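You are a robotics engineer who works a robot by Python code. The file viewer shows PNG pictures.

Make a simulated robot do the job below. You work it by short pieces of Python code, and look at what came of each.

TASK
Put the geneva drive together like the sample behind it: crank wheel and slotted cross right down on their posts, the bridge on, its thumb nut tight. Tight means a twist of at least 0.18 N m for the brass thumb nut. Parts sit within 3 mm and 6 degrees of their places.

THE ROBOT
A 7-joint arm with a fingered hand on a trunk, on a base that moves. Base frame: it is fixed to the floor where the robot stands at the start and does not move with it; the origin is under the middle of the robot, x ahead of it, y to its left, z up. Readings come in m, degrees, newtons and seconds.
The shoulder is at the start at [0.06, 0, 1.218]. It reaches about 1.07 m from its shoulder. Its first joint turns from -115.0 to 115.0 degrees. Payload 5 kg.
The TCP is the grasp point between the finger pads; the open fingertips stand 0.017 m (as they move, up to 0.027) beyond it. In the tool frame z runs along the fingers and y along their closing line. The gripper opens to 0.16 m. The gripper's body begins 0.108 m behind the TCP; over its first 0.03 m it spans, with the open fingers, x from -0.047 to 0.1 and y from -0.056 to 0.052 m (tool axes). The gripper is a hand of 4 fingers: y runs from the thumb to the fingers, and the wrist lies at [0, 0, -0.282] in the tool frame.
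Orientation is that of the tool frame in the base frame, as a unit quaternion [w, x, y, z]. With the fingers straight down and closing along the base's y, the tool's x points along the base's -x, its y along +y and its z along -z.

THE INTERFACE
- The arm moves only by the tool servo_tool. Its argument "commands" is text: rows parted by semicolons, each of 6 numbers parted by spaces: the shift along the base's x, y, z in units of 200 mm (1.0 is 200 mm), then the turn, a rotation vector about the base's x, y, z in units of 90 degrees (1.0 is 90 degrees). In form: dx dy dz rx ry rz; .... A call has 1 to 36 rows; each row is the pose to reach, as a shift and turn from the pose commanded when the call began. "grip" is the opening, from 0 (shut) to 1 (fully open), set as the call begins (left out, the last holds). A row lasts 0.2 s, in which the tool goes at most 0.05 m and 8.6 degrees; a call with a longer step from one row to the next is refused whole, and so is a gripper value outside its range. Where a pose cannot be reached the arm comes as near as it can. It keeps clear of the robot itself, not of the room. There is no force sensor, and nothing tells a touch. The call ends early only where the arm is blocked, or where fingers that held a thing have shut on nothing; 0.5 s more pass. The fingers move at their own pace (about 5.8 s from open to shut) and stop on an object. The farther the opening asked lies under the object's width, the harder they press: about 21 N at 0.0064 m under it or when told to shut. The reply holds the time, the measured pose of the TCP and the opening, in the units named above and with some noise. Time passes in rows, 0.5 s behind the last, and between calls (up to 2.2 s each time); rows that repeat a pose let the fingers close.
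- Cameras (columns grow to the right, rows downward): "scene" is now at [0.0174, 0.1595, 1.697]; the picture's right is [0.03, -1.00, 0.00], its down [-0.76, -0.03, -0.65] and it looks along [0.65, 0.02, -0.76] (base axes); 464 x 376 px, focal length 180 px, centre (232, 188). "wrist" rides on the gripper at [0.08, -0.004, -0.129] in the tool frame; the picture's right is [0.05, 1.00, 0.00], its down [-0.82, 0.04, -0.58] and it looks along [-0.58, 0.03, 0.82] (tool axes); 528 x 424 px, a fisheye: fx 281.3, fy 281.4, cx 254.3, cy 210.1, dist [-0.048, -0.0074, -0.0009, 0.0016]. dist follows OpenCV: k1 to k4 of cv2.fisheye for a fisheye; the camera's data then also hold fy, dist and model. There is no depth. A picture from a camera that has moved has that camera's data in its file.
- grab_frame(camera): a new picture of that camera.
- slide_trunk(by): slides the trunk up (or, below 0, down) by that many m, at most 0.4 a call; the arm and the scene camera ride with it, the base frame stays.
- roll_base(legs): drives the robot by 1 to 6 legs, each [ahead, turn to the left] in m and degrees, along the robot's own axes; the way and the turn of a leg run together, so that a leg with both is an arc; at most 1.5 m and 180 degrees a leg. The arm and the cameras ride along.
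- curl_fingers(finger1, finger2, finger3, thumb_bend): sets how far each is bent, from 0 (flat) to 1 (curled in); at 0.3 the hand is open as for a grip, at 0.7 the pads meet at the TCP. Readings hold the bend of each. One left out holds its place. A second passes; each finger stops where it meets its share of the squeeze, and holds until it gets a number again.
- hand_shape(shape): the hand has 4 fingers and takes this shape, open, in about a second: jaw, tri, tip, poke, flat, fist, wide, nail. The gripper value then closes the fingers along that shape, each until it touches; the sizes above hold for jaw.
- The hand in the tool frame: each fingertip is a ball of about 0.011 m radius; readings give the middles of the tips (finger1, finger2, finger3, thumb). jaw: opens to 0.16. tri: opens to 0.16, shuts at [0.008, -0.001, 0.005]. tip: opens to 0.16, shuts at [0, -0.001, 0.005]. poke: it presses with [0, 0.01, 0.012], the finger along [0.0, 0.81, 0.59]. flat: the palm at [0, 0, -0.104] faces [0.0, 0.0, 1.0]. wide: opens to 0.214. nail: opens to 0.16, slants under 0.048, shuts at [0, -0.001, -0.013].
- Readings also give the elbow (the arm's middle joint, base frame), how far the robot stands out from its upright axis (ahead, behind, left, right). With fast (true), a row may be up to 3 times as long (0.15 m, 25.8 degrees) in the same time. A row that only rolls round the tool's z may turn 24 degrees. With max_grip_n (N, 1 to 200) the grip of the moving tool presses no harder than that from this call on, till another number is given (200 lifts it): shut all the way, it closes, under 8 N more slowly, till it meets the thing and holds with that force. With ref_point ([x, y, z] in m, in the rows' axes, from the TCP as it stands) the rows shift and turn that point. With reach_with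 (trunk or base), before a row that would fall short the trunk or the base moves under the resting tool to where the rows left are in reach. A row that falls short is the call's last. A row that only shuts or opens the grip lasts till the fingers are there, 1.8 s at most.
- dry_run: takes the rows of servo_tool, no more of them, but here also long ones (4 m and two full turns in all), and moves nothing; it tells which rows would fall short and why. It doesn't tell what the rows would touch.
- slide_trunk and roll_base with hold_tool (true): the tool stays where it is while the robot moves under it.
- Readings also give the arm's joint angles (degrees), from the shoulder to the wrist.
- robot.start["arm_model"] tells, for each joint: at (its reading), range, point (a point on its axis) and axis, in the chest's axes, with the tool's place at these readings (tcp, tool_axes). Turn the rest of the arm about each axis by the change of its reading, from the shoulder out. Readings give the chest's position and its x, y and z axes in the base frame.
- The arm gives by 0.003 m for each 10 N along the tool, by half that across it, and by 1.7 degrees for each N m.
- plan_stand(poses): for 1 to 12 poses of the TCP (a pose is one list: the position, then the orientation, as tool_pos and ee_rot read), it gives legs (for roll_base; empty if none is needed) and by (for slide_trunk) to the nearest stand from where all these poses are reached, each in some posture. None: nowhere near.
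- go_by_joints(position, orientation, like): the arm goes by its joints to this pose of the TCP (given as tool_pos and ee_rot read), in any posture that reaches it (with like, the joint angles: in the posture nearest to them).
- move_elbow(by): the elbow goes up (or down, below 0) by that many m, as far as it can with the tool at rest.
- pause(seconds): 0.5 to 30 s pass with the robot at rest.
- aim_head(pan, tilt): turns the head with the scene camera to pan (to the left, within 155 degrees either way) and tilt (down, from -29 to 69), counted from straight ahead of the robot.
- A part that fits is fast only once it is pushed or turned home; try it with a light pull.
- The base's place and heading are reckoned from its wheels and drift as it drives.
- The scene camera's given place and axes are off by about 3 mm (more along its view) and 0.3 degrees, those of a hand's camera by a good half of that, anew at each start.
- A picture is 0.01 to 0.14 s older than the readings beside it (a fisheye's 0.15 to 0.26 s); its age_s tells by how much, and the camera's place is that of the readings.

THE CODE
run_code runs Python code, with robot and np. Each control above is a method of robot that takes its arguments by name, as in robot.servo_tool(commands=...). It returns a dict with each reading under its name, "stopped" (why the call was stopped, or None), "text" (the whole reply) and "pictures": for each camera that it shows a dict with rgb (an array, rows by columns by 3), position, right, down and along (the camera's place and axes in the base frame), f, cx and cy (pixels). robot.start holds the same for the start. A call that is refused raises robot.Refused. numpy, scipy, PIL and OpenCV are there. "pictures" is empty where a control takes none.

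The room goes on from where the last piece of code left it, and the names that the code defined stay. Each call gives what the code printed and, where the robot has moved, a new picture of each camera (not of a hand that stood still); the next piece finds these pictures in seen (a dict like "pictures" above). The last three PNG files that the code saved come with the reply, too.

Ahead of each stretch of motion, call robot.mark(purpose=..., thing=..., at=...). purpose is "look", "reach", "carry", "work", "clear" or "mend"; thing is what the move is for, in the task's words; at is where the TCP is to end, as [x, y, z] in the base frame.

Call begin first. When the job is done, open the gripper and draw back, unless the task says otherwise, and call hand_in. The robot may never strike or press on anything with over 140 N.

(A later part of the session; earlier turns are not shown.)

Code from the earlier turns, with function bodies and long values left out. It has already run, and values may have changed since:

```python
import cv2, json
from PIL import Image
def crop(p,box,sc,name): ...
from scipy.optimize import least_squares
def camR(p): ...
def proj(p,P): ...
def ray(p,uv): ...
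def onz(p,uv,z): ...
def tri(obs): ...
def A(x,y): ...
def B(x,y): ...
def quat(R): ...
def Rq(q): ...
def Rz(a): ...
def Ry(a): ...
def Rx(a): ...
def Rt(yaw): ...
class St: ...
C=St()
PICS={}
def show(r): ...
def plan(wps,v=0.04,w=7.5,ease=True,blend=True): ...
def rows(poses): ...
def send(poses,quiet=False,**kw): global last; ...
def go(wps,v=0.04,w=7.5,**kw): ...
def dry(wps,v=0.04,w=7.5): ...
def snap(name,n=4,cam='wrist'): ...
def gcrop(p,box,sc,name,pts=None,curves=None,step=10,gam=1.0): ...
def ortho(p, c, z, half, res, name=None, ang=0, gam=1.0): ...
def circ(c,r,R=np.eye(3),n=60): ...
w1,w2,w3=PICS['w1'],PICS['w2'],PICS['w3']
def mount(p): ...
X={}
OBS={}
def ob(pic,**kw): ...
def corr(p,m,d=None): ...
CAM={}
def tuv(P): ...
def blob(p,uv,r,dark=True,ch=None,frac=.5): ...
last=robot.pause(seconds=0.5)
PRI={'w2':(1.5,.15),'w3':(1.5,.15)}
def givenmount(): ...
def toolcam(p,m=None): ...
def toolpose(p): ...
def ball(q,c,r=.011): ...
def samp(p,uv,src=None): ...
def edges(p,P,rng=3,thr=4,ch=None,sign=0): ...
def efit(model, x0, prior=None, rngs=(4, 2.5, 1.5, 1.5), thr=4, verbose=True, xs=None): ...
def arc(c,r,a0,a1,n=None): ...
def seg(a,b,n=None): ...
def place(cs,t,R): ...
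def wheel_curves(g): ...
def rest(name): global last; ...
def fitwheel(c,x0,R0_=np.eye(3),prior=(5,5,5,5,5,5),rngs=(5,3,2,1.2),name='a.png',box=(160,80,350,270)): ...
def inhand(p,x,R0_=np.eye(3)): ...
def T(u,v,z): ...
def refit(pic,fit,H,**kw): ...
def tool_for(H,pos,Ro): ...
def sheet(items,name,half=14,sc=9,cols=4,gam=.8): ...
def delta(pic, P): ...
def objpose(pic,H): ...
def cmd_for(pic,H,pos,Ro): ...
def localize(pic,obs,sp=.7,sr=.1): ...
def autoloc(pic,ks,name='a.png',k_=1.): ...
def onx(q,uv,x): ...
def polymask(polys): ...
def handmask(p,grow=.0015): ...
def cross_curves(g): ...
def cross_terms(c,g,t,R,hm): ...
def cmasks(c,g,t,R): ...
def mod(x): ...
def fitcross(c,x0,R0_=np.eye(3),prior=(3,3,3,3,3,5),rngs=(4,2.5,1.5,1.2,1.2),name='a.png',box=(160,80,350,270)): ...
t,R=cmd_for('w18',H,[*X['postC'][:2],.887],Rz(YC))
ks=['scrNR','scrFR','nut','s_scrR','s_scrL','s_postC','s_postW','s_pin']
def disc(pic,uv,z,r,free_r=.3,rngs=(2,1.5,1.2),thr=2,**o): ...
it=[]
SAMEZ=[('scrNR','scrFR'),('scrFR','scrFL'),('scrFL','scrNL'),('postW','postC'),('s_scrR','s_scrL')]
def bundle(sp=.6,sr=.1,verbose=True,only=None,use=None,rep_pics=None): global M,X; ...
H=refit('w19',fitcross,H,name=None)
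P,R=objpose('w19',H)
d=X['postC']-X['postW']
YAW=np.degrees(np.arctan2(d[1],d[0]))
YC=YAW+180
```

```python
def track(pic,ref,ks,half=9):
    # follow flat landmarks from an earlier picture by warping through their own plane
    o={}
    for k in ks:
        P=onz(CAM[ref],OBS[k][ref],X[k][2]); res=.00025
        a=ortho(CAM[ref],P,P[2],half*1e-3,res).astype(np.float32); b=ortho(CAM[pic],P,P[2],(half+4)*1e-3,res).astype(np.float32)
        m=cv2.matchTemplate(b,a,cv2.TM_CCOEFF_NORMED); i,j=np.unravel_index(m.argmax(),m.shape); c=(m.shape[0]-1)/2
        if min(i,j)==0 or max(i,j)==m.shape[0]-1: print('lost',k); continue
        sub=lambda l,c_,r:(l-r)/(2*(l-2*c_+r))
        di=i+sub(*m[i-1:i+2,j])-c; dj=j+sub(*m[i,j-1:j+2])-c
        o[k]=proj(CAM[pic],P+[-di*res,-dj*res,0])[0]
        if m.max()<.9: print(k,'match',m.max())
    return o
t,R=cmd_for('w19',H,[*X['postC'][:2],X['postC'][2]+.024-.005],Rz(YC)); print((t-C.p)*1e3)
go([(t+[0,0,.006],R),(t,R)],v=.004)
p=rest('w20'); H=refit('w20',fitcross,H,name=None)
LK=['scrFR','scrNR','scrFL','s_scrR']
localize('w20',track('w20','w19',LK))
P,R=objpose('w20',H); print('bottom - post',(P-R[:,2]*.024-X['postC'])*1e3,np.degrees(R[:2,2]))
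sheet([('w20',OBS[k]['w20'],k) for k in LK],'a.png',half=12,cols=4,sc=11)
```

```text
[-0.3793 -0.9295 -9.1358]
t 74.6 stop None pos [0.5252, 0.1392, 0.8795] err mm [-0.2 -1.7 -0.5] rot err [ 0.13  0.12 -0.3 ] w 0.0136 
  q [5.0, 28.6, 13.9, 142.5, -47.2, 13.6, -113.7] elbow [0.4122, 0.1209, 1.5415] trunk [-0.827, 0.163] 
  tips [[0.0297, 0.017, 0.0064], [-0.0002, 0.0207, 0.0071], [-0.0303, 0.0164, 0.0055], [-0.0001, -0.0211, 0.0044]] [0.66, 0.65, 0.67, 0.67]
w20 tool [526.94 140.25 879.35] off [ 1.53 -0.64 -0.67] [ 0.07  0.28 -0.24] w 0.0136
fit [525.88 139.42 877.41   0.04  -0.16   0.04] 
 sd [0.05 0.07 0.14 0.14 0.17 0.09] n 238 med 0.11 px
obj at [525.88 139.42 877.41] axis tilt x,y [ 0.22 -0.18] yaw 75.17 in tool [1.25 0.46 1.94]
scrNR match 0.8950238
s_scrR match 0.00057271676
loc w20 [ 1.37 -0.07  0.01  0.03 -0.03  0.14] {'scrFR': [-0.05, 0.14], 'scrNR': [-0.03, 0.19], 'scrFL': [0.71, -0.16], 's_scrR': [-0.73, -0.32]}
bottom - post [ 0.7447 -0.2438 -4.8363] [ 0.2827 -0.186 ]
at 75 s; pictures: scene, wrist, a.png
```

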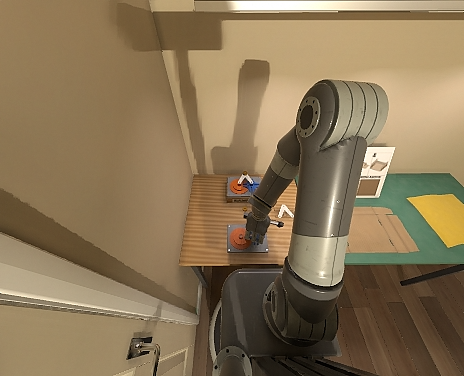

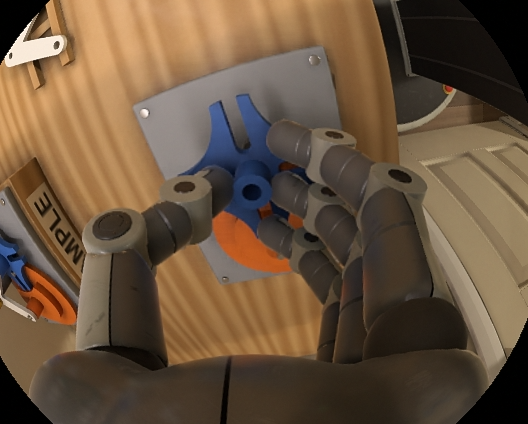

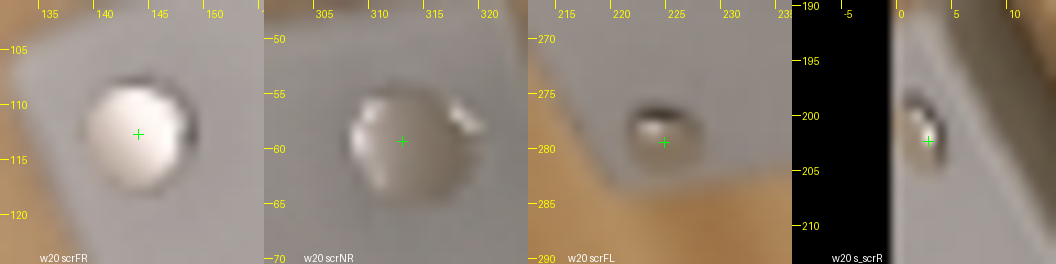

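```python
LK=['scrFR','scrNR','scrFL']; del OBS['s_scrR']['w20']
localize('w20',track('w20','w19',LK))
P,R=objpose('w20',H); print('bottom - post',(P-R[:,2]*.024-X['postC'])*1e3,np.degrees(R[:2,2]))
e=(P-R[:,2]*.024-X['postC'])*[1,1,0]; c0=C.p-e
send([(c0+[0,0,z*1e-3],C.R) for z in(-.8,-1.8,-3.5,-5.5,-6.5)])
p=rest('w21'); H1=refit('w21',fitcross,H,name=None)
localize('w21',track('w21','w19',LK))
P,R=objpose('w21',H1); print('bottom - post',(P-R[:,2]*.024-X['postC'])*1e3,np.degrees(R[:2,2]))
```

```text
scrNR match 0.89543897
loc w20 [1.25 0.02 0.18 0.07 0.06 0.03] {'scrFR': [-0.2, -0.15], 'scrNR': [0.05, 0.21], 'scrFL': [0.2, -0.1]}
bottom - post [ 0.692  -0.1112 -4.9786] [ 0.3146 -0.1609]
t 76.4 stop None pos [0.5258, 0.1409, 0.8725] err mm [ 1.1 -0.1 -1. ] rot err [ 0.13  0.12 -0.3 ] w 0.0136 
  q [3.1, 29.6, 11.9, 142.4, -48.0, 12.0, -112.0] elbow [0.4168, 0.1215, 1.5349] trunk [-0.827, 0.163] 
  tips [[0.0297, 0.017, 0.0064], [-0.0002, 0.0207, 0.0071], [-0.0303, 0.0164, 0.0055], [-0.0001, -0.0211, 0.0044]] [0.66, 0.65, 0.67, 0.67]
w21 tool [523.68 140.67 871.79] off [-1.03 -0.33 -1.72] [ 0.09  0.26 -0.16] w 0.0136
fit [522.65 139.94 869.63  -0.45  -0.45  -0.08] 
 sd [0.05 0.07 0.14 0.14 0.15 0.07] n 251 med 0.11 px
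obj at [522.65 139.94 869.63] axis tilt x,y [-0.34 -0.53] yaw 75.17 in tool [1.15 0.5  2.17]
scrNR match 0.8527711
loc w21 [-0.59  1.43  0.05  0.01 -0.07 -0.01] {'scrFR': [-0.21, 0.02], 'scrNR': [0.08, 0.11], 'scrFL': [0.06, -0.12]}
bottom - post [  0.2393   0.4694 -11.7133] [-0.39   -0.4888]
at 77 s; pictures: scene, wrist
```

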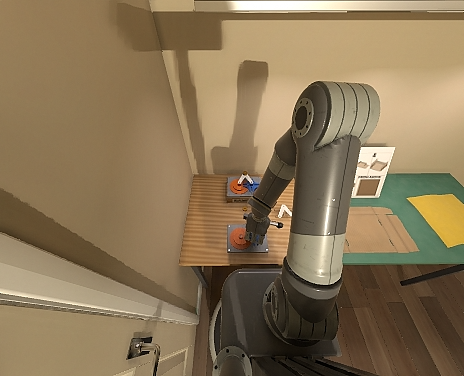

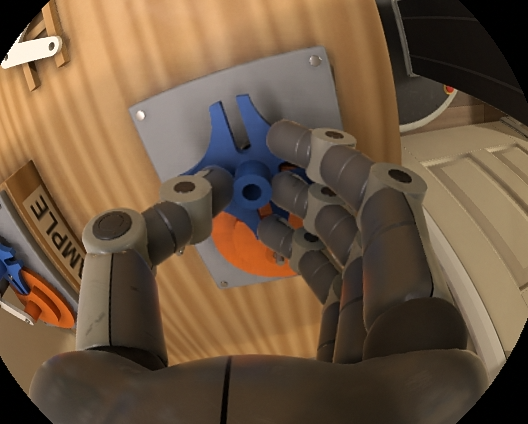

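```python
H=H1
t=C.p+[0,-.0003,.8462-P[2]]
robot.mark(purpose='carry',thing='slotted cross',at=t.tolist())
go([(t,None)],v=.005)
p=rest('w22'); H1=refit('w22',fitcross,H,name='a.png')
localize('w22',track('w22','w19',LK[:2]))
P,R=objpose('w22',H1); print('hub top - post',(P-X['postC'])*1e3,np.degrees(R[:2,2]))
```

```text
t 78.3 stop None pos [0.5245, 0.1399, 0.8486] err mm [-0.2 -0.8 -0.7] rot err [ 0.23  0.17 -0.3 ] w 0.0136 
  q [-3.2, 33.6, 5.1, 141.6, -49.7, 6.6, -107.0] elbow [0.446, 0.1393, 1.5214] trunk [-0.827, 0.163] 
  tips [[0.0297, 0.017, 0.0064], [-0.0002, 0.0207, 0.0071], [-0.0303, 0.0164, 0.0055], [-0.0001, -0.0211, 0.0044]] [0.66, 0.65, 0.67, 0.67]
w22 tool [524.53 139.39 848.85] off [-0.19 -1.31 -0.46] [ 0.14  0.26 -0.28] w 0.0136
fit [523.98 139.42 847.01  -0.26   0.05   2.51] 
 sd [0.06 0.07 0.15 0.17 0.15 0.08] n 226 med 0.11 px
obj at [523.98 139.42 847.01] axis tilt x,y [-0.59 -0.46] yaw 77.56 in tool [0.26 0.52 1.83]
scrNR match 0.886127
loc w22 [ 0.28  0.87  0.38 -0.05  0.01  0.03] {'scrFR': [-0.0, -0.01], 'scrNR': [0.01, 0.05]}
hub top - post [  0.4208   0.1648 -10.8804] [-0.5959 -0.5133]
at 79 s; pictures: scene, wrist, a.png
```

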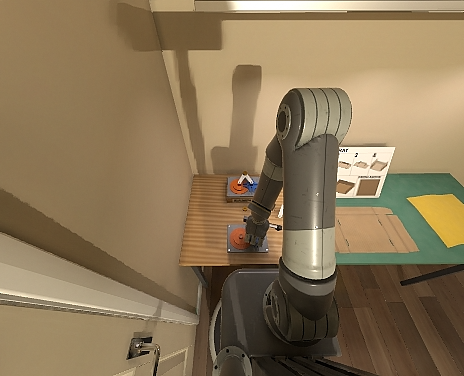

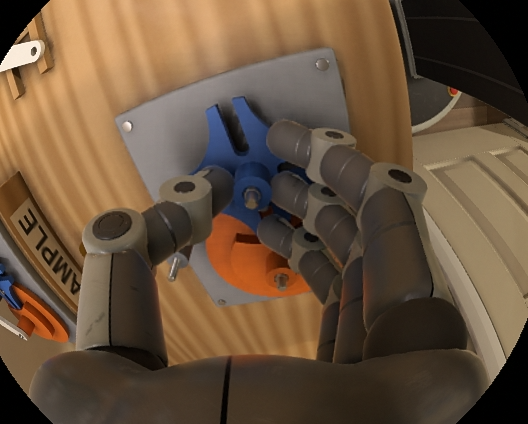

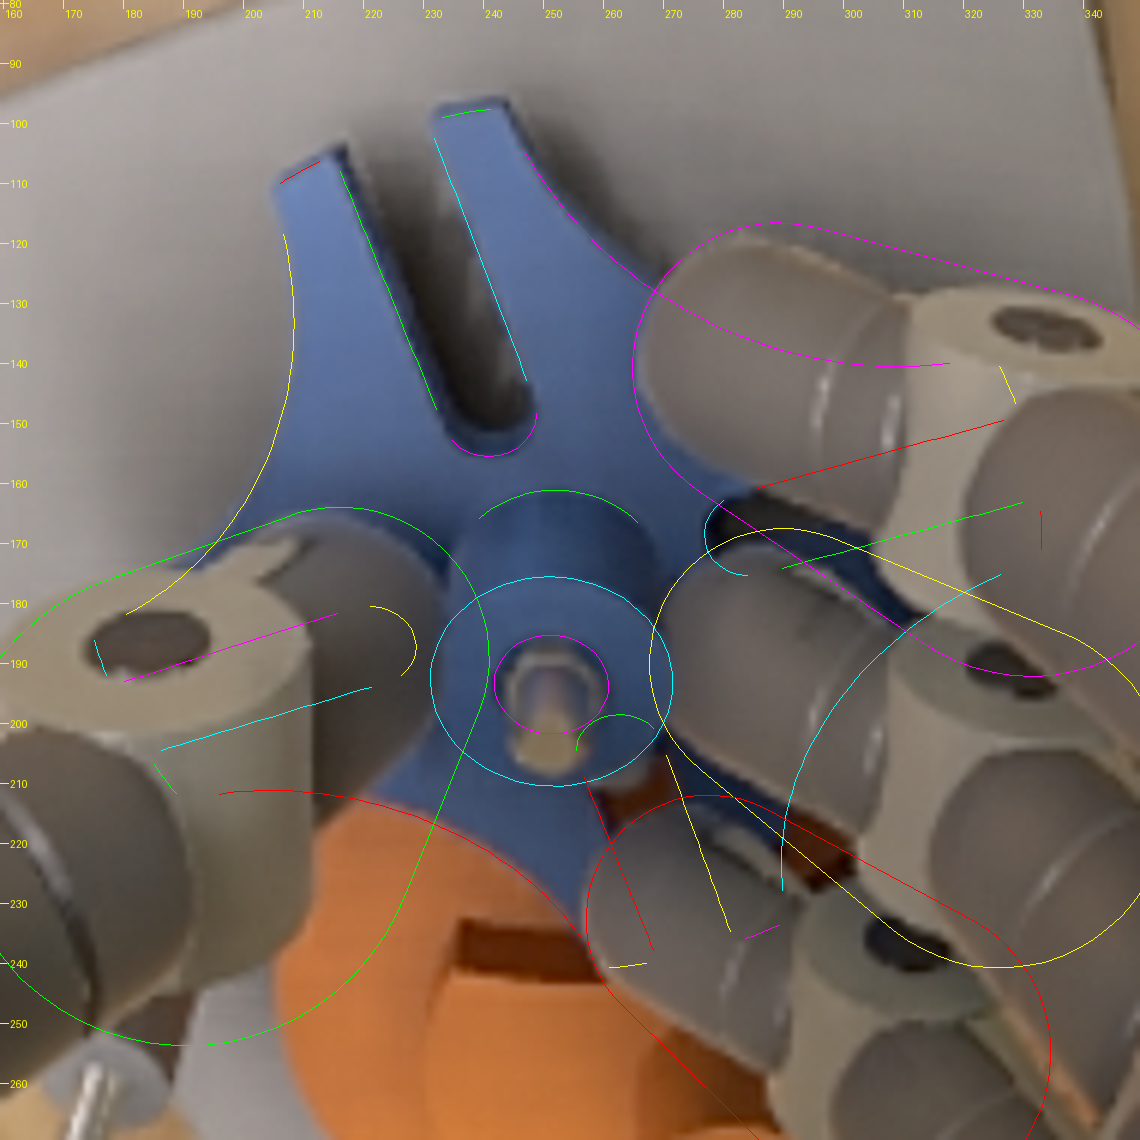

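```python
send([(C.p+[0,0,-.0004],Rz(-1.3)@C.R),(C.p+[0,0,-.0008],Rz(-2.3)@C.R)],quiet=True)
robot.mark(purpose='clear',thing='slotted cross',at=(C.p+[0,0,.05]).tolist())
send([(C.p,C.R)],grip=0.036/0.16)
go([(C.p+[0,0,.05],None)],v=.02)
p=rest('w23'); localize('w23',track('w23','w19',LK[:2]))
x23=fitcross(CAM['w23'],[*(X['postC'][:2]*1e3),846.5,0,0,YC],box=(160,70,350,260))
print(X['postC'],YC)
gcrop(PICS['w3'],(10,25,85,105),10,'b.png')
im=Image.new('RGB',(1260,700)); im.paste(gcrop(PICS['w19'],(0,0,90,100),7,None),(0,0)); im.paste(gcrop(PICS['w23'],(0,0,90,100),7,None),(630,0)); im.save('c.png')
```

```text
t 80.9 stop None pos [0.5233, 0.1398, 0.8474] err mm [-1.4 -0.9 -1.1] rot err [0.05 0.29 0.15] w 0.038 
  q [-3.8, 33.7, 4.7, 141.6, -48.8, 6.5, -105.6] elbow [0.4446, 0.1396, 1.5188] trunk [-0.827, 0.163] 
  tips [[0.0296, 0.0282, 0.0066], [0.0001, 0.0352, 0.006], [-0.0297, 0.0283, 0.0062], [0.0003, -0.0314, 0.0047]] [0.61, 0.58, 0.61, 0.61]
t 82.1 stop None pos [0.5241, 0.1407, 0.8981] err mm [-0.6 -0.  -0.4] rot err [-0.    0.14  0.15] w 0.036 
  q [9.7, 25.5, 19.0, 143.1, -44.9, 17.3, -116.1] elbow [0.3917, 0.1128, 1.552] trunk [-0.827, 0.163] 
  tips [[0.0296, 0.0282, 0.0066], [0.0, 0.0291, 0.0057], [-0.0297, 0.0283, 0.0062], [0.0003, -0.0314, 0.0047]] [0.61, 0.61, 0.61, 0.61]
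w23 tool [524.03 141.37 897.39] off [-0.69  0.67 -1.11] [0.17 0.22 0.05] w 0.036
loc w23 [-0.48  0.28  0.19 -0.03 -0.02 -0.04] {'scrFR': [0.01, 0.05], 'scrNR': [-0.03, -0.02]}
fit [524.14 140.54 846.7    0.18  -0.25  76.48] 
 sd [0.04 0.05 0.15 0.11 0.1  0.04] n 435 med 0.09 px
[0.5238 0.1403 0.8581] 75.33529142970006
at 83 s; pictures: scene, wrist, a.png, b.png, c.png
```

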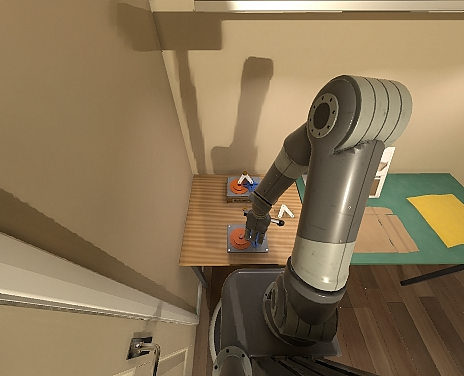

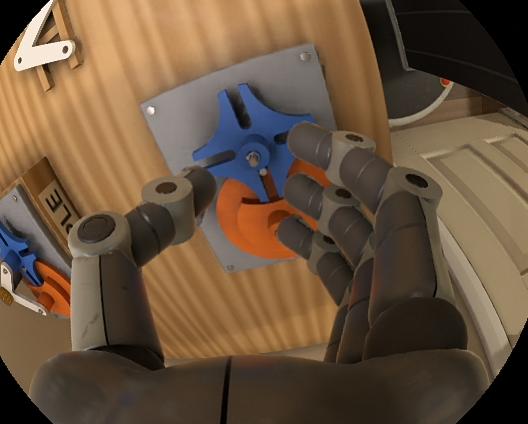

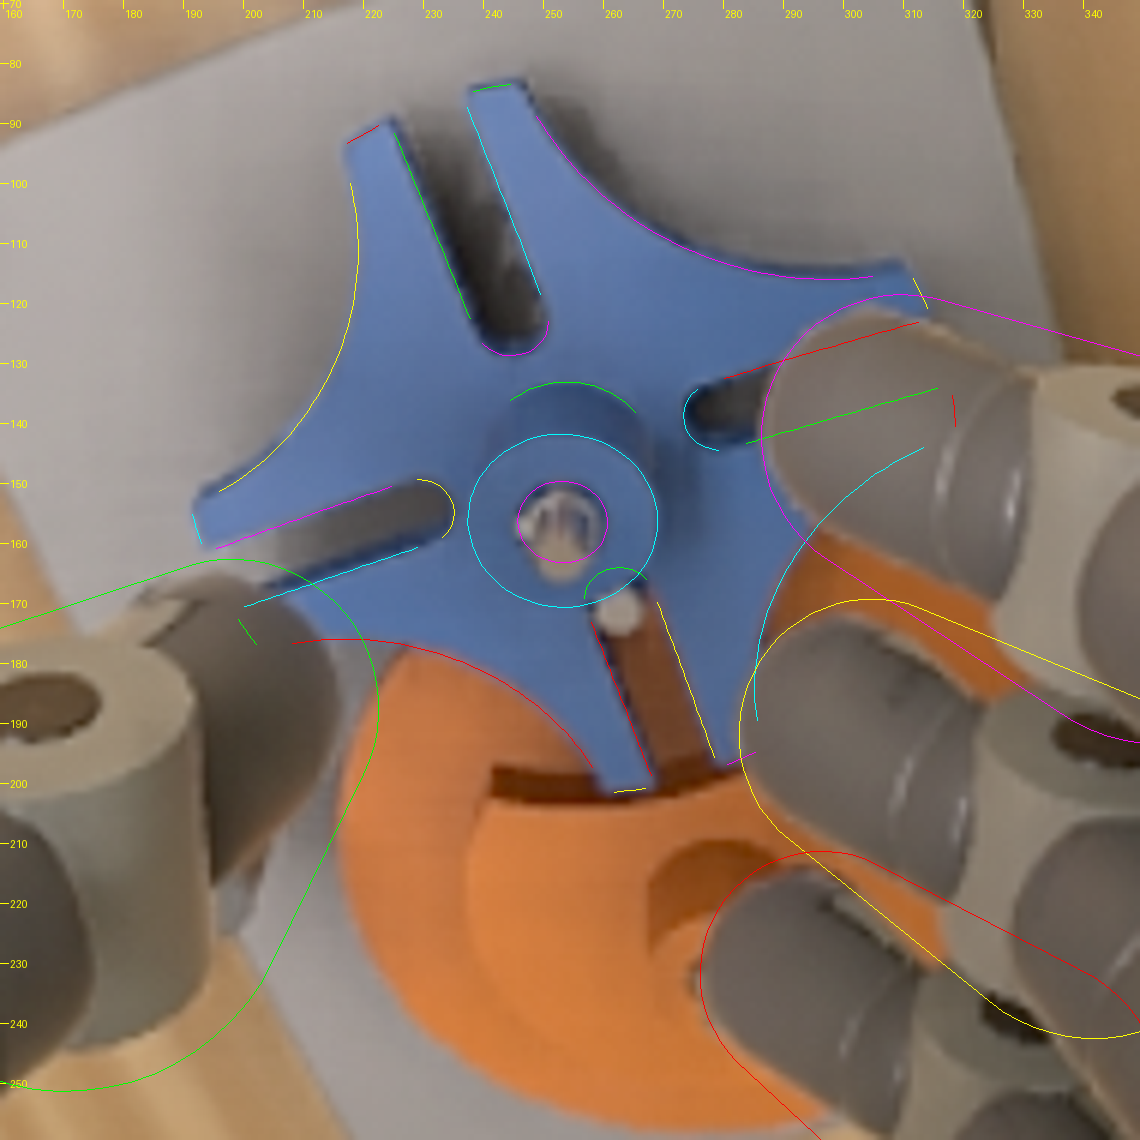

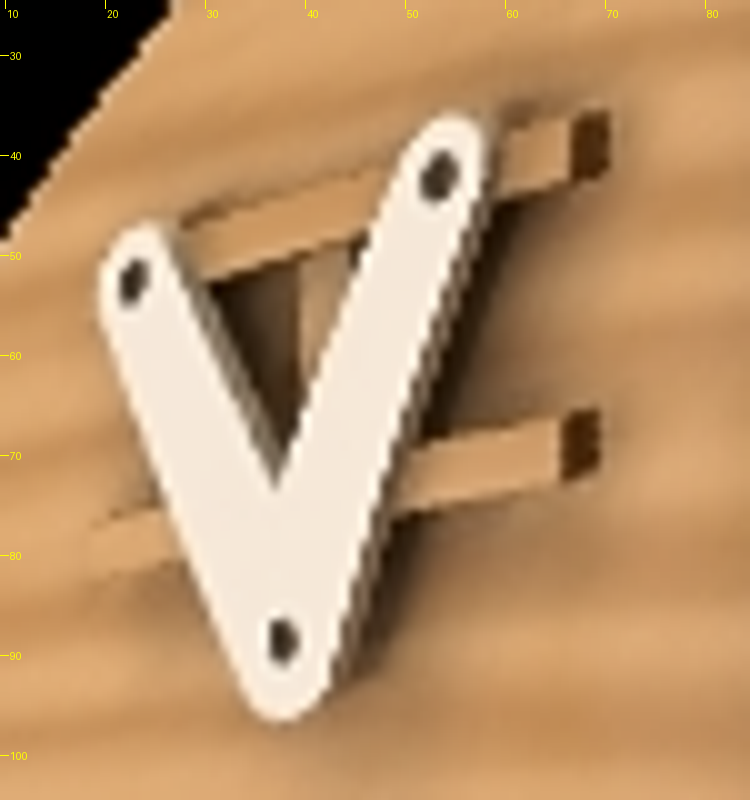

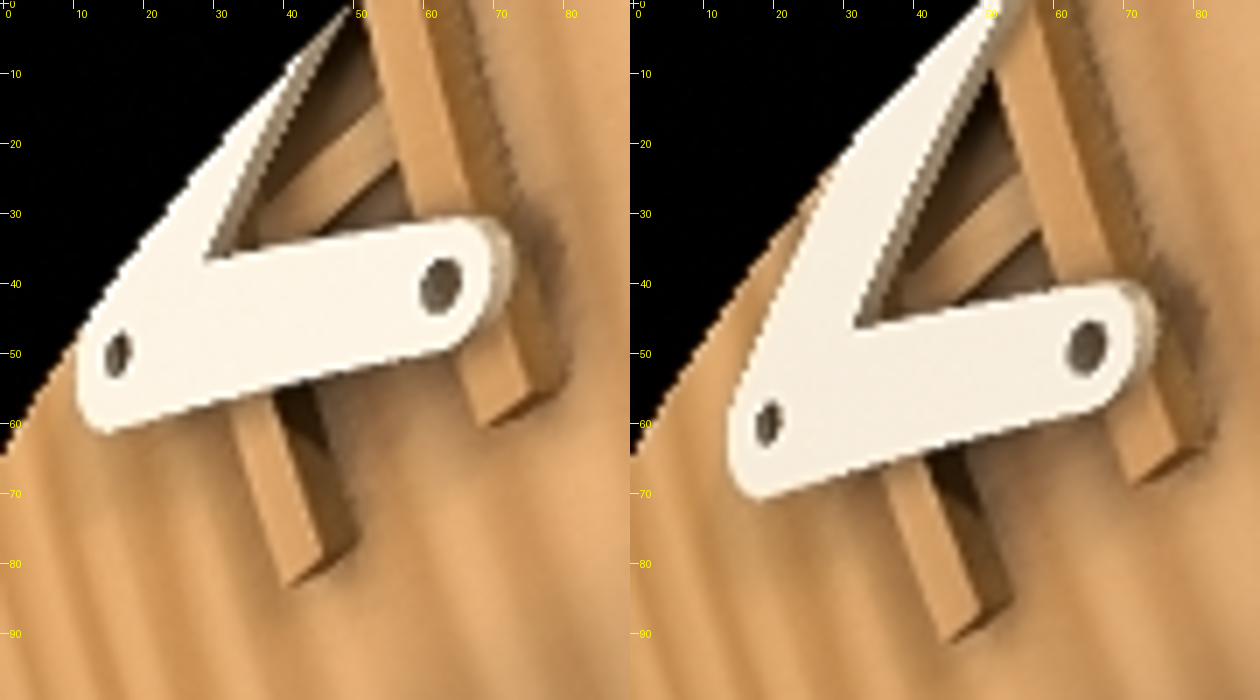

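```python
ob('w3',bA=blob(w3,(37.7,88.6),3.25),bW=blob(w3,(53.3,42),3.75),bC=blob(w3,(22.8,52.5),3))
ob('w19',bA=blob(PICS['w19'],(16.4,50.2),4.5),bW=blob(PICS['w19'],(62.4,40.2),6))
ob('w23',bA=blob(PICS['w23'],(19.3,60),4.5),bW=blob(PICS['w23'],(64.8,49.2),6))
for k in('bA','bW'):
    X[k],e=tri([(CAM[p],uv) for p,uv in OBS[k].items()]); print(k,X[k],e)
X['bC']=onz(CAM['w3'],OBS['bC']['w3'],X['bW'][2]); print(X['bC'])
d=X['bC']-X['bW']; print(np.linalg.norm(d),np.degrees(np.arctan2(d[1],d[0])),np.linalg.norm(X['bA']-X['bW']),np.linalg.norm(X['bA']-X['bC']))
for a,b in [((66.6,36.4),(78.6,63.8)),((66.6,42.7),(72,69)),((70.3,35.6),(82.7,62.5)),((65.6,66),(50.2,86.6)),((65.6,72.6),(45,91.7)),((69.4,65.2),(54.3,84.8))]:
    print(*tri([(CAM['w3'],a),(CAM['w23'],b)]))
c=(X['bA']+X['bW']+X['bC'])/3
ortho(CAM['w3'],c,.816,.08,.0002,'a.png',ang=-15)
ortho(CAM['w3'],(.84,.095),.9055,.08,.0002,'b.png',ang=-15)
```

```text
bA [ 0.6631 -0.0866  0.8144] [array([ 0.2 , -0.14]), array([-0.01, -0.2 ]), array([-0.23,  0.14])]
bW [ 0.6093 -0.0379  0.814 ] [array([ 0.13, -0.09]), array([ 0.03, -0.18]), array([-0.21,  0.13])]
[ 0.5931 -0.1061  0.814 ]
0.07004795718120613 -103.34625404836007 0.07258925977892654 0.07266244197064302
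[ 0.6104 -0.0166  0.808 ] [array([ 0.47, -0.35]), array([-0.69, -0.19])]
[ 0.6196 -0.0189  0.8076] [array([ 0.34, -0.25]), array([-0.49, -0.13])]
[ 0.6104 -0.0165  0.8001] [array([ 0.08, -0.06]), array([-0.12, -0.03])]
[ 0.6522 -0.0277  0.8084] [array([ 0.25, -0.18]), array([-0.34, -0.08])]
[ 0.6615 -0.0297  0.8088] [array([ 0.32, -0.24]), array([-0.42, -0.1 ])]
[ 0.653  -0.0279  0.7997] [array([-0.09,  0.07]), array([0.12, 0.03])]
at 83 s; pictures: a.png, b.png
```

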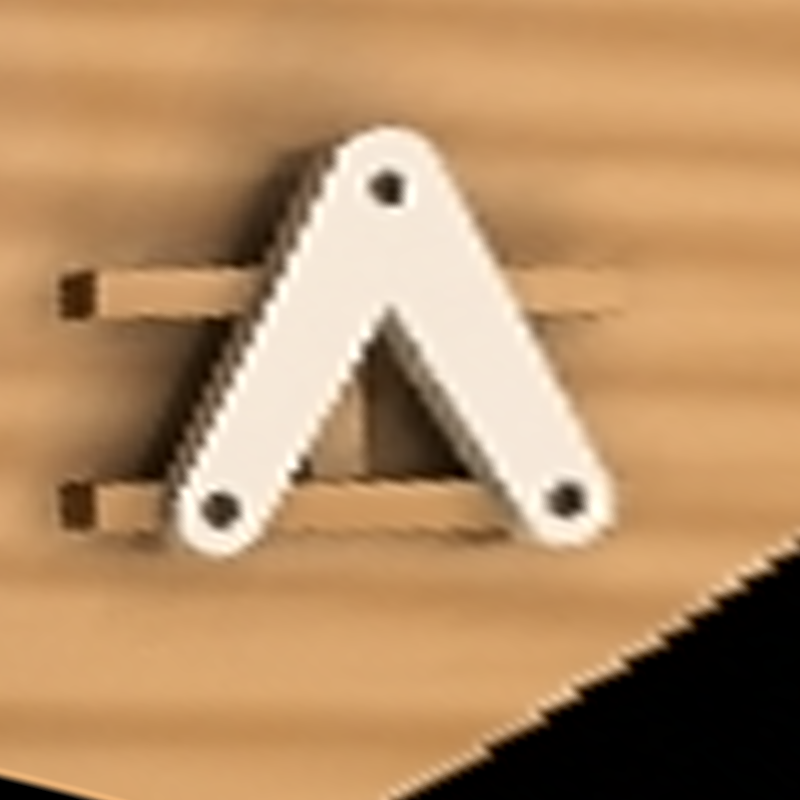

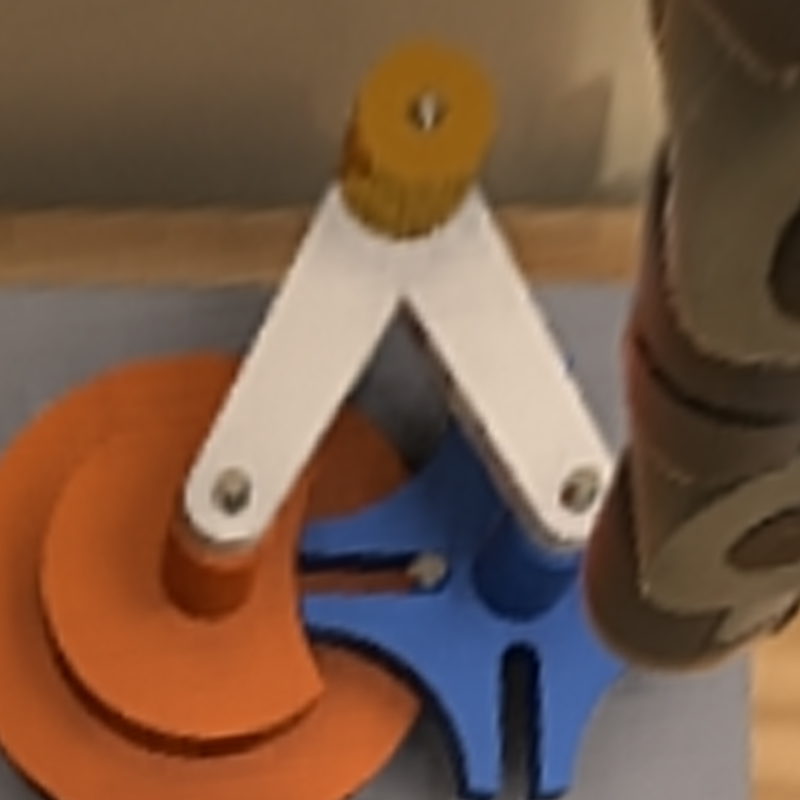

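```python
b0=(X['bW']+X['bC'])/2; yb=np.degrees(np.arctan2(*(X['bA']-b0)[1::-1])); print(b0,yb)
cb=b0+Rz(yb)@[.0335,0,0]
W=[([.57,.05,.905],Rt(66)),([cb[0],cb[1]+.01,.885],Rt(yb+90)),([cb[0],cb[1],.862],Rt(yb+90))]
dry(W+[([cb[0],cb[1],.818],None)],v=.025)
```

```text
[ 0.6012 -0.072   0.814 ] -13.27792253995546
every row is in reach
fingertips at the last pose, as now bent (base frame): [[0.599, -0.103, 0.81], [0.605, -0.074, 0.811], [0.613, -0.045, 0.811], [0.663, -0.087, 0.813]]
at 83 s; pictures: scene, wrist
```

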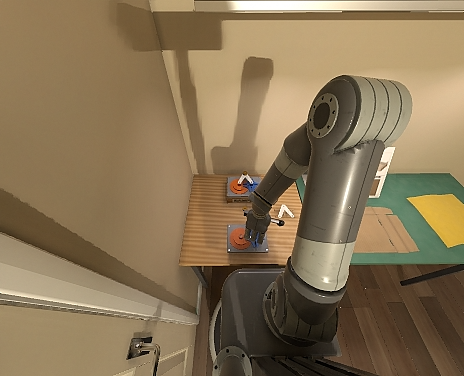

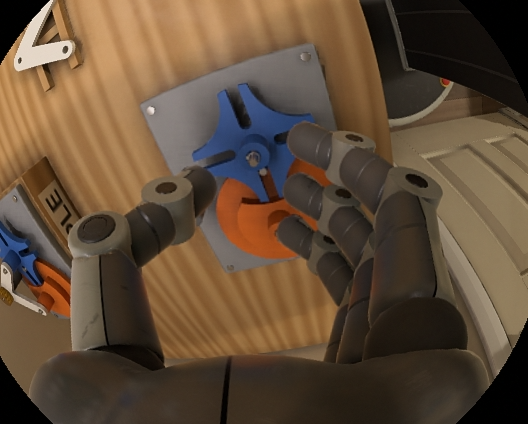

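```python
robot.mark(purpose='reach',thing='bridge',at=[cb[0],cb[1],.818])
go(W,v=.025,grip=.098/.16)
p=rest('w24'); w24=p
ob('w24',**{k:blob(p,proj(CAM['w24'],X[k])[0],8) for k in('bA','bW','bC')})
gcrop(p,(130,70,390,250),5,'a.png',pts=[proj(CAM['w24'],X[k])[0] for k in('bA','bW','bC')],curves=[ball(toolcam(p,np.zeros(6)),c,r) for c,r in zip(last['fingertips'],[.011,.011,.011,.013])])
```

```text
t 85.4 stop None pos [0.6341, -0.0805, 0.8599] err mm [ 0.3 -0.8 -2.1] rot err [0.25 0.05 0.04] w 0.097 
  q [46.0, 49.8, 35.8, 110.1, -59.3, 42.5, -171.5] elbow [0.3771, -0.0819, 1.4442] trunk [-0.827, 0.163] 
  tips [[0.03, 0.0595, 0.007], [-0.0004, 0.0587, 0.0059], [-0.0303, 0.0584, 0.0059], [-0.0005, -0.0609, 0.0039]] [0.46, 0.46, 0.46, 0.46]
w24 tool [633.4  -80.09 862.57] off [-0.38 -0.42  0.57] [ 0.16  0.01 -0.1 ] w 0.097
at 86 s; pictures: scene, wrist, a.png
```

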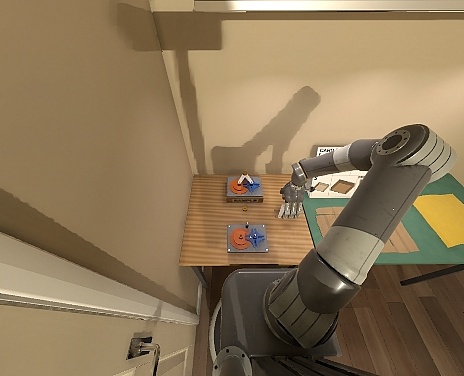

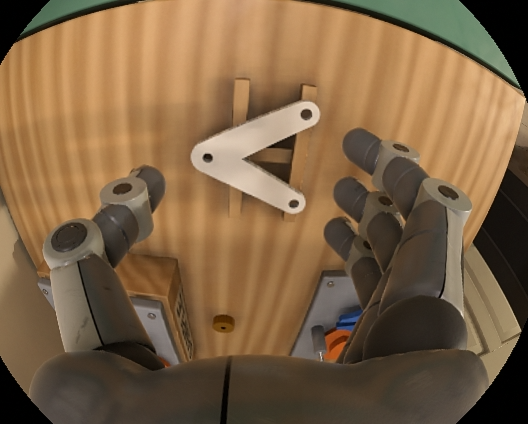

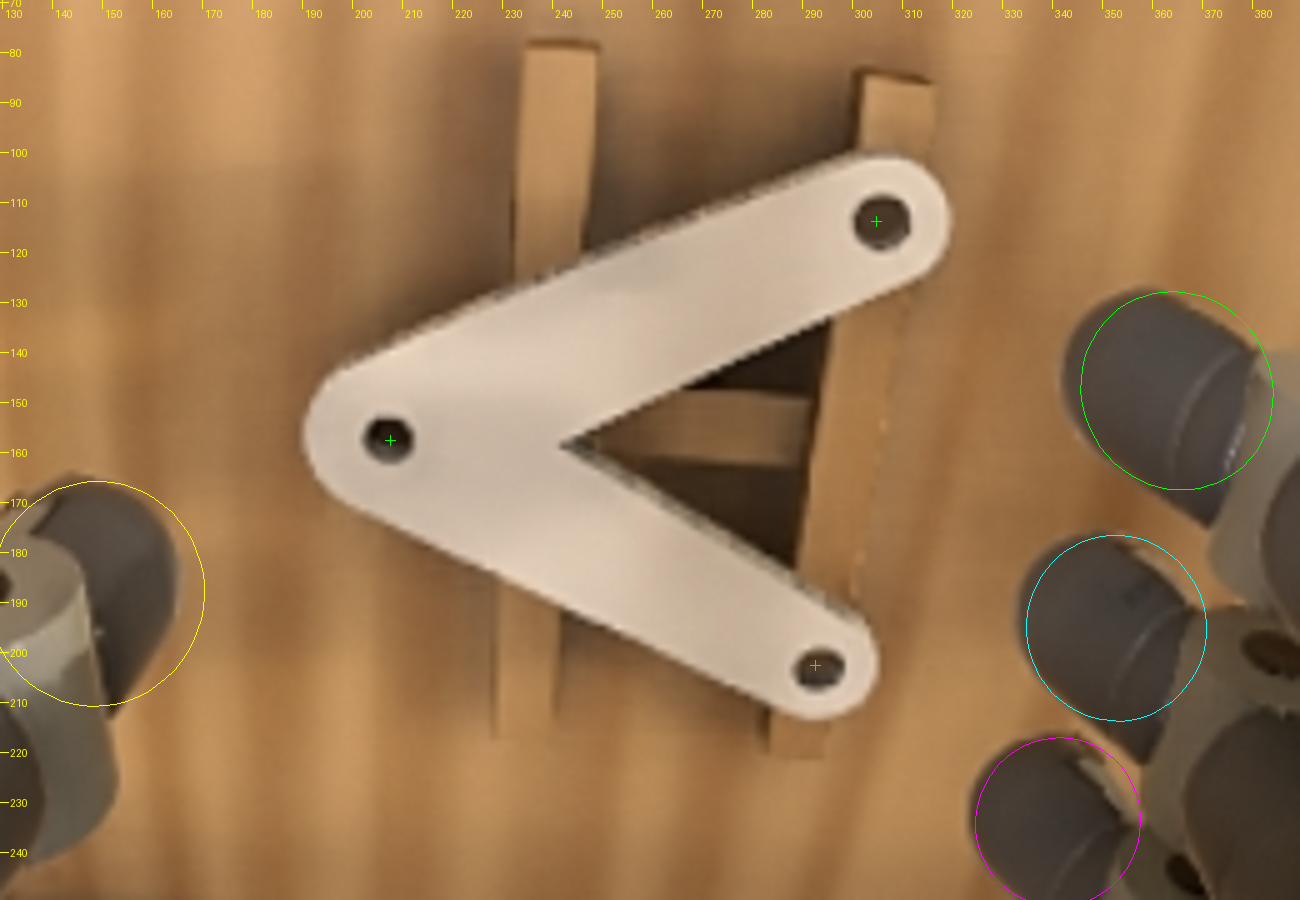

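```python
ks=['nut','scrFR','s_scrR']
ob('w24',nut=blob(w24,proj(CAM['w24'],X['nut'])[0],4))
sheet([('w24',proj(CAM['w24'],X[k])[0],k) for k in ks],'c.png',half=12,cols=4,sc=11)
SAMEZ+=[('bA','bW'),('bW','bC')]
bundle(only=['bA','bW','bC','nut','postW','postC','stud'],rep_pics=['w24'])
def bridge_curves(g):
    L,h,ra,re,ha,he=g   # origin midway between the two end holes, apex on +x, top face z=0
    A_=np.array([L,0,0.]); cs=[arc(A_,ha,0,360,30),arc(A_,ra,-55,55,24)]
    for sg in(1,-1):
        E=np.array([0,sg*h,0.]); d=E-A_; D=np.linalg.norm(d); a=np.degrees(np.arctan2(d[1],d[0])); b=np.degrees(np.arccos((ra-re)/D))
        cs+=[arc(E,he,0,360,30),arc(E,re,a-80,a+80,24)]
        for s2,f0 in((-sg,.03),(sg,.36)):
            n=Rz(a+s2*b)[:,0]; p0=A_+ra*n; p1=E+re*n; cs.append(seg(p0+f0*(p1-p0),p0+.97*(p1-p0),30))
    return cs
b0=(X['bW']+X['bC'])/2; yb=np.degrees(np.arctan2(*(X['bA']-b0)[1::-1]))
mod=lambda x:[(CAM['w24'],c,dict(ch=[0,0,1])) for c in place(bridge_curves(x[4:]),x[:3],Rz(x[3]))]
xb=efit(mod,[*(b0*1e3),yb,64,35,12,9,3.3,3.8],prior=[3,3,3,3,1,.02,1,1,1,1],rngs=(2.5,1.5,1.2)); GB=xb[4:].copy()
gcrop(w24,(180,90,330,225),8,'a.png',curves=[proj(CAM['w24'],c[1]) for c in mod(xb)])
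# fingertips against the camera
for n in('w24','w23','w15','w14','w4b'):
    q=toolcam(PICS[n]); out=[]
    for i,c in enumerate(PICS[n]['last']['fingertips']):
        def sil(x):
            cc=np.array([[30,0,-30,0][i],x[0],x[1]])*1e-3; r=x[2]*1e-3
            d=cc-q['position']; D=np.linalg.norm(d); d/=D; a=np.cross(d,[0,1,0.]);a/=np.linalg.norm(a); b=np.cross(d,a)
            t=np.radians(np.linspace(40,160,30) if i<3 else np.linspace(190,300,30))
            return [(q,cc-d*r*r/D+r*(np.cos(t)[:,None]*a+np.sin(t)[:,None]*b),{})]
        x=efit(sil,[c[1]*1e3,c[2]*1e3+1,11 if i<3 else 12.5],prior=[3,3,.3],rngs=(4,2,1.5),verbose=False); out.append(np.round([x[0]-c[1]*1e3,x[1],x[2]],1).tolist())
    print(n,out)
```

```text
mount [ 2.1105 -0.4117 -0.3362  0.0007 -0.0619 -0.0648]
w24 d [-0.05 -0.12  0.51  0.05  0.04 -0.05] rms 0.07 {}
nut [709.26 132.3  812.  ] [0.4 0.4 2. ]
postW [541.45 207.88 858.23] [0.5 0.5 2. ]
stud [594.63 157.91 866.54] [0.5 0.5 2. ]
postC [523.73 140.27 858.23] [0.5 0.5 2. ]
bA [662.93 -86.93 814.7 ] [0.6 0.6 2. ]
bW [608.8  -37.97 814.7 ] [0.6 0.6 2. ]
bC [ 592.46 -106.16  814.69] [0.7 0.7 2. ]
fit [600.58 -72.15 814.98 -13.38  64.06  35.    12.14   9.11   3.42   3.77] 
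 sd [0.04 0.09 0.18 0.04 0.09 0.02 0.04 0.04 0.04 0.03] n 282 med 0.07 px
w24 [[0.1, 11.2, 10.1], [0.5, 8.3, 10.3], [0.6, 7.9, 10.2], [-1.5, 6.3, 12.3]]
w23 [[-0.1, 9.9, 10.5], [-0.4, 8.8, 10.3], [-0.0, 8.0, 10.4], [-2.0, 0.7, 15.6]]
w15 [[0.9, 9.5, 11.3], [-0.6, 9.1, 10.0], [-0.3, 8.0, 9.9], [-1.1, 5.3, 12.4]]
w14 [[0.2, 10.0, 10.2], [0.1, 8.7, 10.5], [-0.4, 7.9, 9.9], [-0.6, 6.0, 11.9]]
w4b [[0.8, 11.6, 10.3], [-0.3, 8.5, 9.6], [0.4, 6.4, 10.9], [-0.2, 6.3, 11.8]]
at 86 s; pictures: c.png, a.png
```

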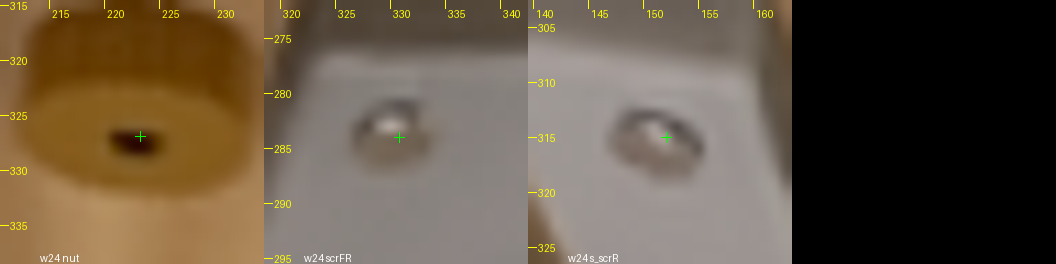

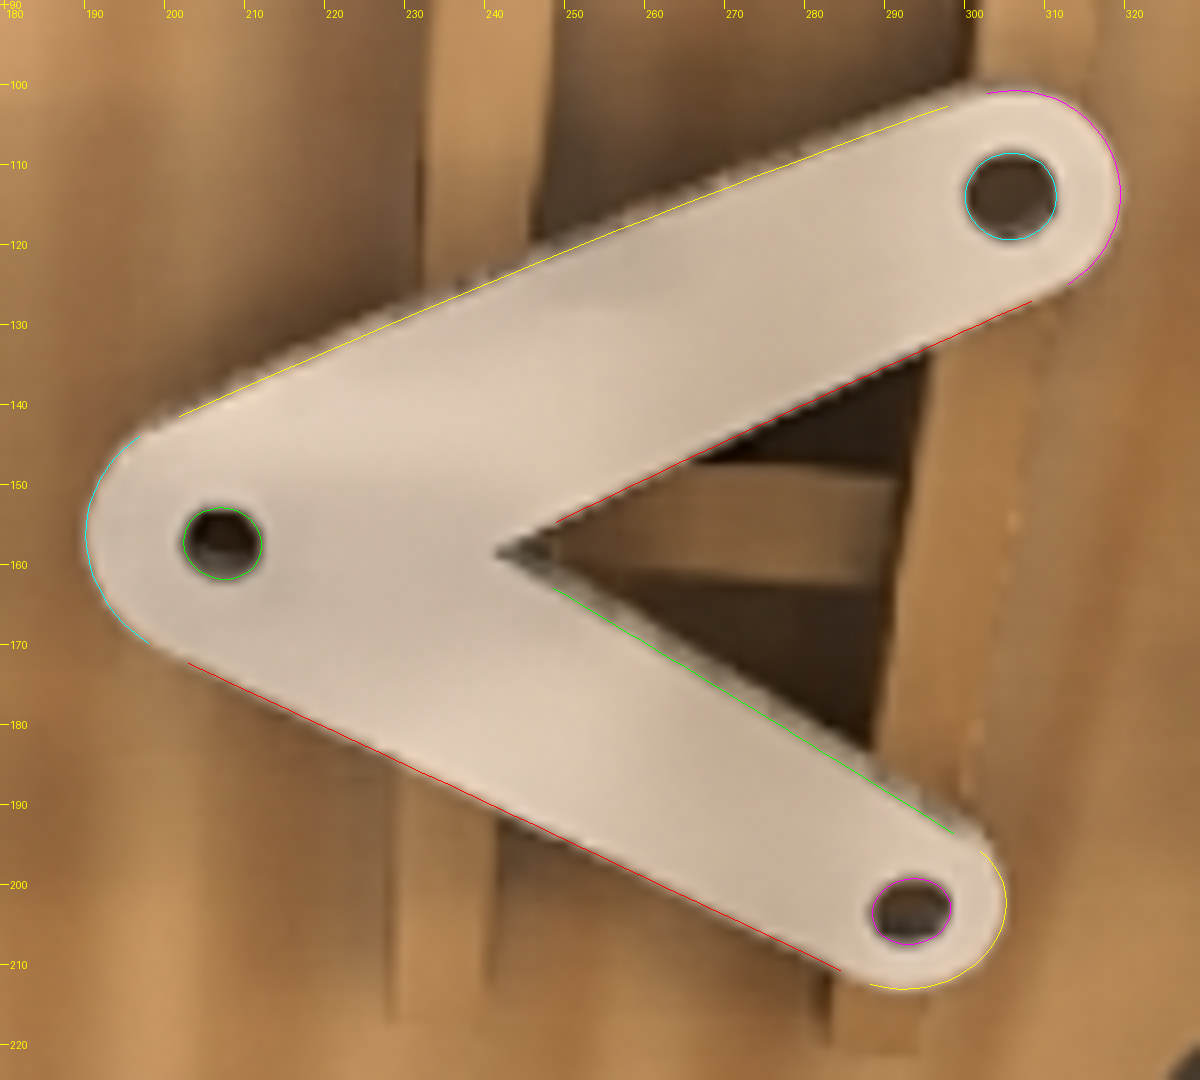

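```python
ob('w24',scrFR=(330.1,284.7),s_scrR=(151,315.9))
def fitbridge(c,x0,R0_=np.eye(3),prior=(4,4,4,4,4,5),rngs=(5,2.5,1.5,1.2,1.2),name='a.png',box=(150,95,360,275)):
    RR=lambda x:R0_@Rx(x[3])@Ry(x[4])@Rz(x[5]); hm=polymask(handmask(c,.002))
    f=lambda x:[(c,k,dict(ch=[0,.3,.7],mask=hm)) for k in place(bridge_curves(GB),x[:3],RR(x))]
    x=efit(f,x0,prior=prior,rngs=rngs)
    if name: gcrop(c,box,6,name,curves=[proj(c,k[1]) for k in f(x)],gam=.9)
    return x
_hm=handmask
def handmask(p,grow=.0015): return [q+[-3.3,-1] for q in _hm(p,grow)]
x24=fitbridge(corr(w24,M),[*xb[:3],0,0,xb[3]],name=None)
tg=x24[:3]*1e-3+Rz(x24[5])@[.0332,0,0]; tg[2]=x24[2]*1e-3+.0048
off=np.array([-.4,-.4,0])*1e-3
go([(tg-off,Rt(x24[5]+90.05))],v=.012)
p=rest('w25'); x25=fitbridge(CAM['w25'],x24); H=inhand(p,x25); print(H[0]*1e3,H[1])
```

```text
fit [600.61 -72.12 815.41   0.1   -0.19 -13.49] 
 sd [0.03 0.07 0.18 0.13 0.21 0.07] n 277 med 0.07 px
t 87.4 stop None pos [0.6329, -0.081, 0.8177] err mm [-0.4 -1.5 -2.5] rot err [0.09 0.07 0.04] w 0.0974 
  q [43.3, 54.2, 32.2, 108.5, -61.8, 38.6, -167.6] elbow [0.3926, -0.086, 1.418] trunk [-0.827, 0.163] 
  tips [[0.03, 0.0595, 0.007], [-0.0004, 0.0587, 0.0059], [-0.0303, 0.0584, 0.0059], [-0.0005, -0.0609, 0.0039]] [0.46, 0.46, 0.46, 0.46]
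w25 tool [635.81 -80.98 819.84] off [ 2.52 -1.51 -0.37] [ 0.12 -0.07  0.03] w 0.0978
fit [602.35 -72.61 814.63  -0.06  -0.24 -13.54] 
 sd [0.03 0.06 0.12 0.09 0.14 0.06] n 288 med 0.10 px
[-0.3747 34.4884  5.1918] [[ 0.0023 -1.     -0.0024]
 [-1.     -0.0023  0.0036]
 [-0.0036  0.0024 -1.    ]]
at 88 s; pictures: scene, wrist, a.png
```

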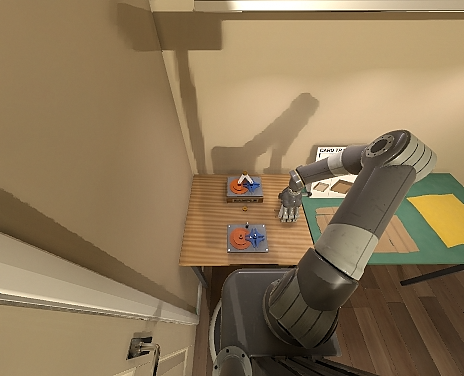

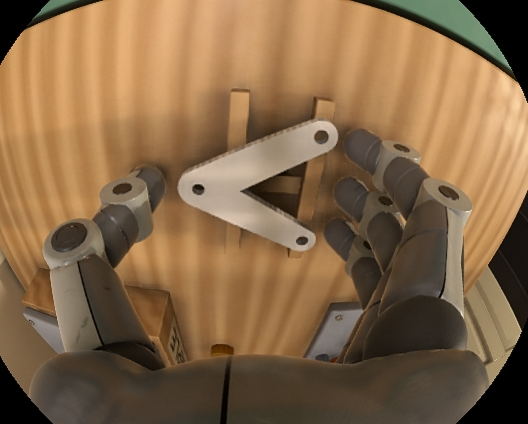

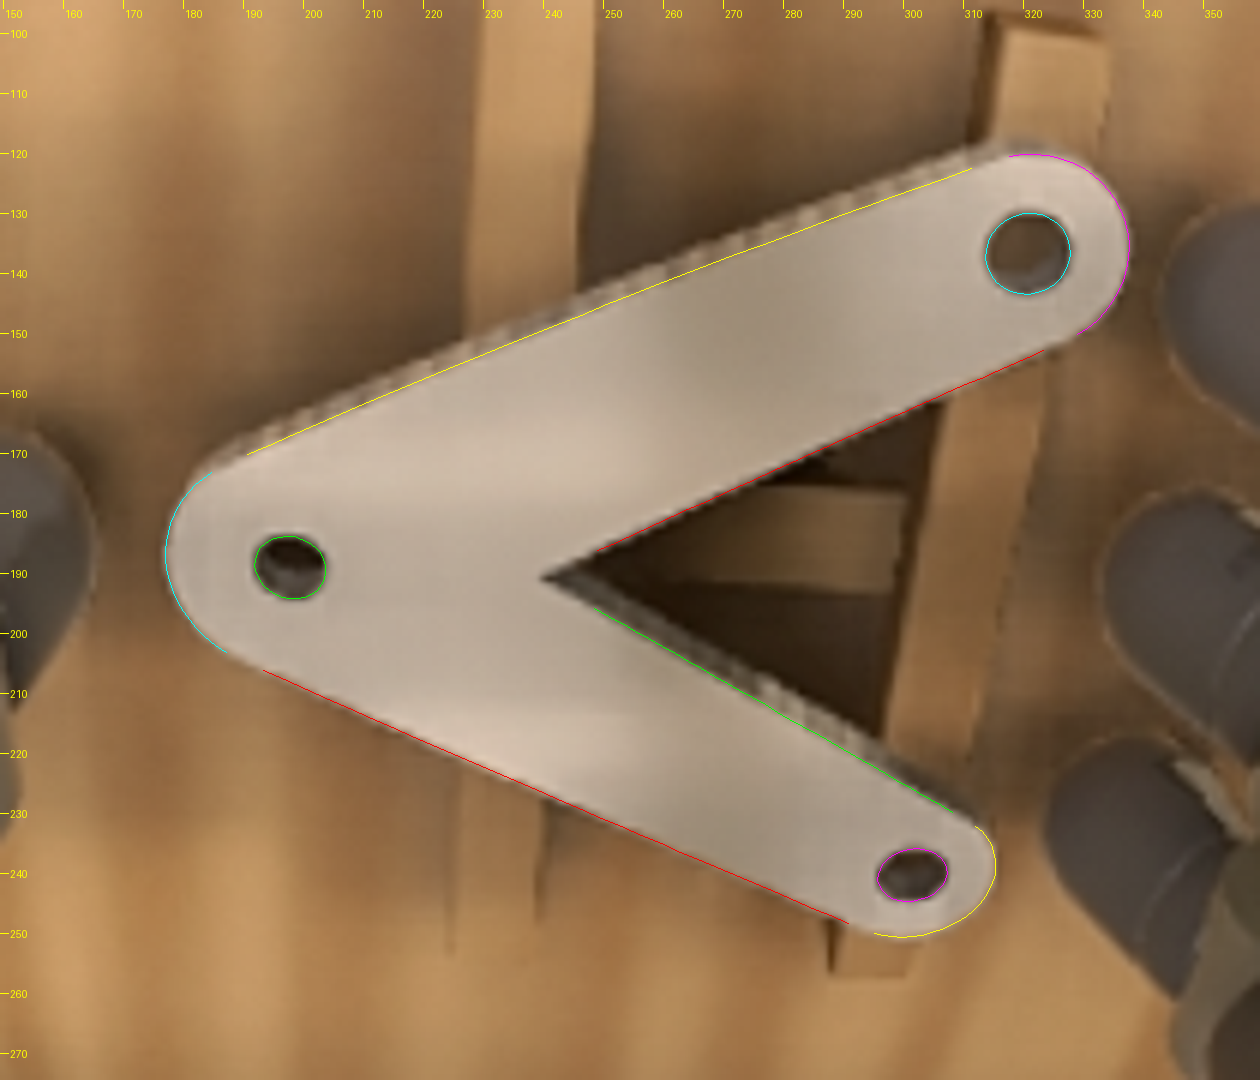

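```python
t=C.p+C.R@[-.0002,.001,.0008]
send([(t,C.R)]*3,grip=.079/.16)
robot.mark(purpose='carry',thing='bridge',at=[0.565,0.166,0.861])
go([(C.p+[0,0,.02],None)],v=.007)
p=rest('w26'); H=refit('w26',fitbridge,H)
```

```text
t 88.9 stop None pos [0.6336, -0.0812, 0.8189] err mm [ 1.2 -2.2 -0.5] rot err [0.02 0.16 0.04] w 0.0829 
  q [43.2, 54.2, 32.1, 108.6, -61.9, 38.6, -167.5] elbow [0.3983, -0.0873, 1.4168] trunk [-0.827, 0.163] 
  tips [[0.0305, 0.0519, 0.0069], [0.0, 0.0513, 0.0064], [-0.0296, 0.0502, 0.0058], [0.0, -0.0548, 0.0037]] [0.49, 0.5, 0.5, 0.49]
t 90.1 stop None pos [0.6306, -0.0788, 0.839] err mm [-1.8  0.2 -0.4] rot err [ 0.16 -0.02 -0.05] w 0.0799 
  q [44.4, 51.9, 33.7, 109.8, -60.7, 39.8, -168.9] elbow [0.3874, -0.0837, 1.4279] trunk [-0.827, 0.163] 
  tips [[0.03, 0.0506, 0.0054], [0.0, 0.0466, 0.0061], [-0.0299, 0.05, 0.0053], [-0.0001, -0.0533, 0.005]] [0.5, 0.52, 0.5, 0.49]
w26 tool [632.67 -80.08 838.4 ] off [ 0.31 -1.04 -1.01] [0.11 0.04 0.1 ] w 0.0798
fit [601.44 -71.93 833.68  -0.    -0.38  -0.57] 
 sd [0.03 0.09 0.17 0.13 0.15 0.07] n 223 med 0.11 px
obj at [601.44 -71.93 833.68] axis tilt x,y [-0.5   0.16] yaw -14.05 in tool [-0.71 32.27  4.76]
at 91 s; pictures: scene, wrist, a.png
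```

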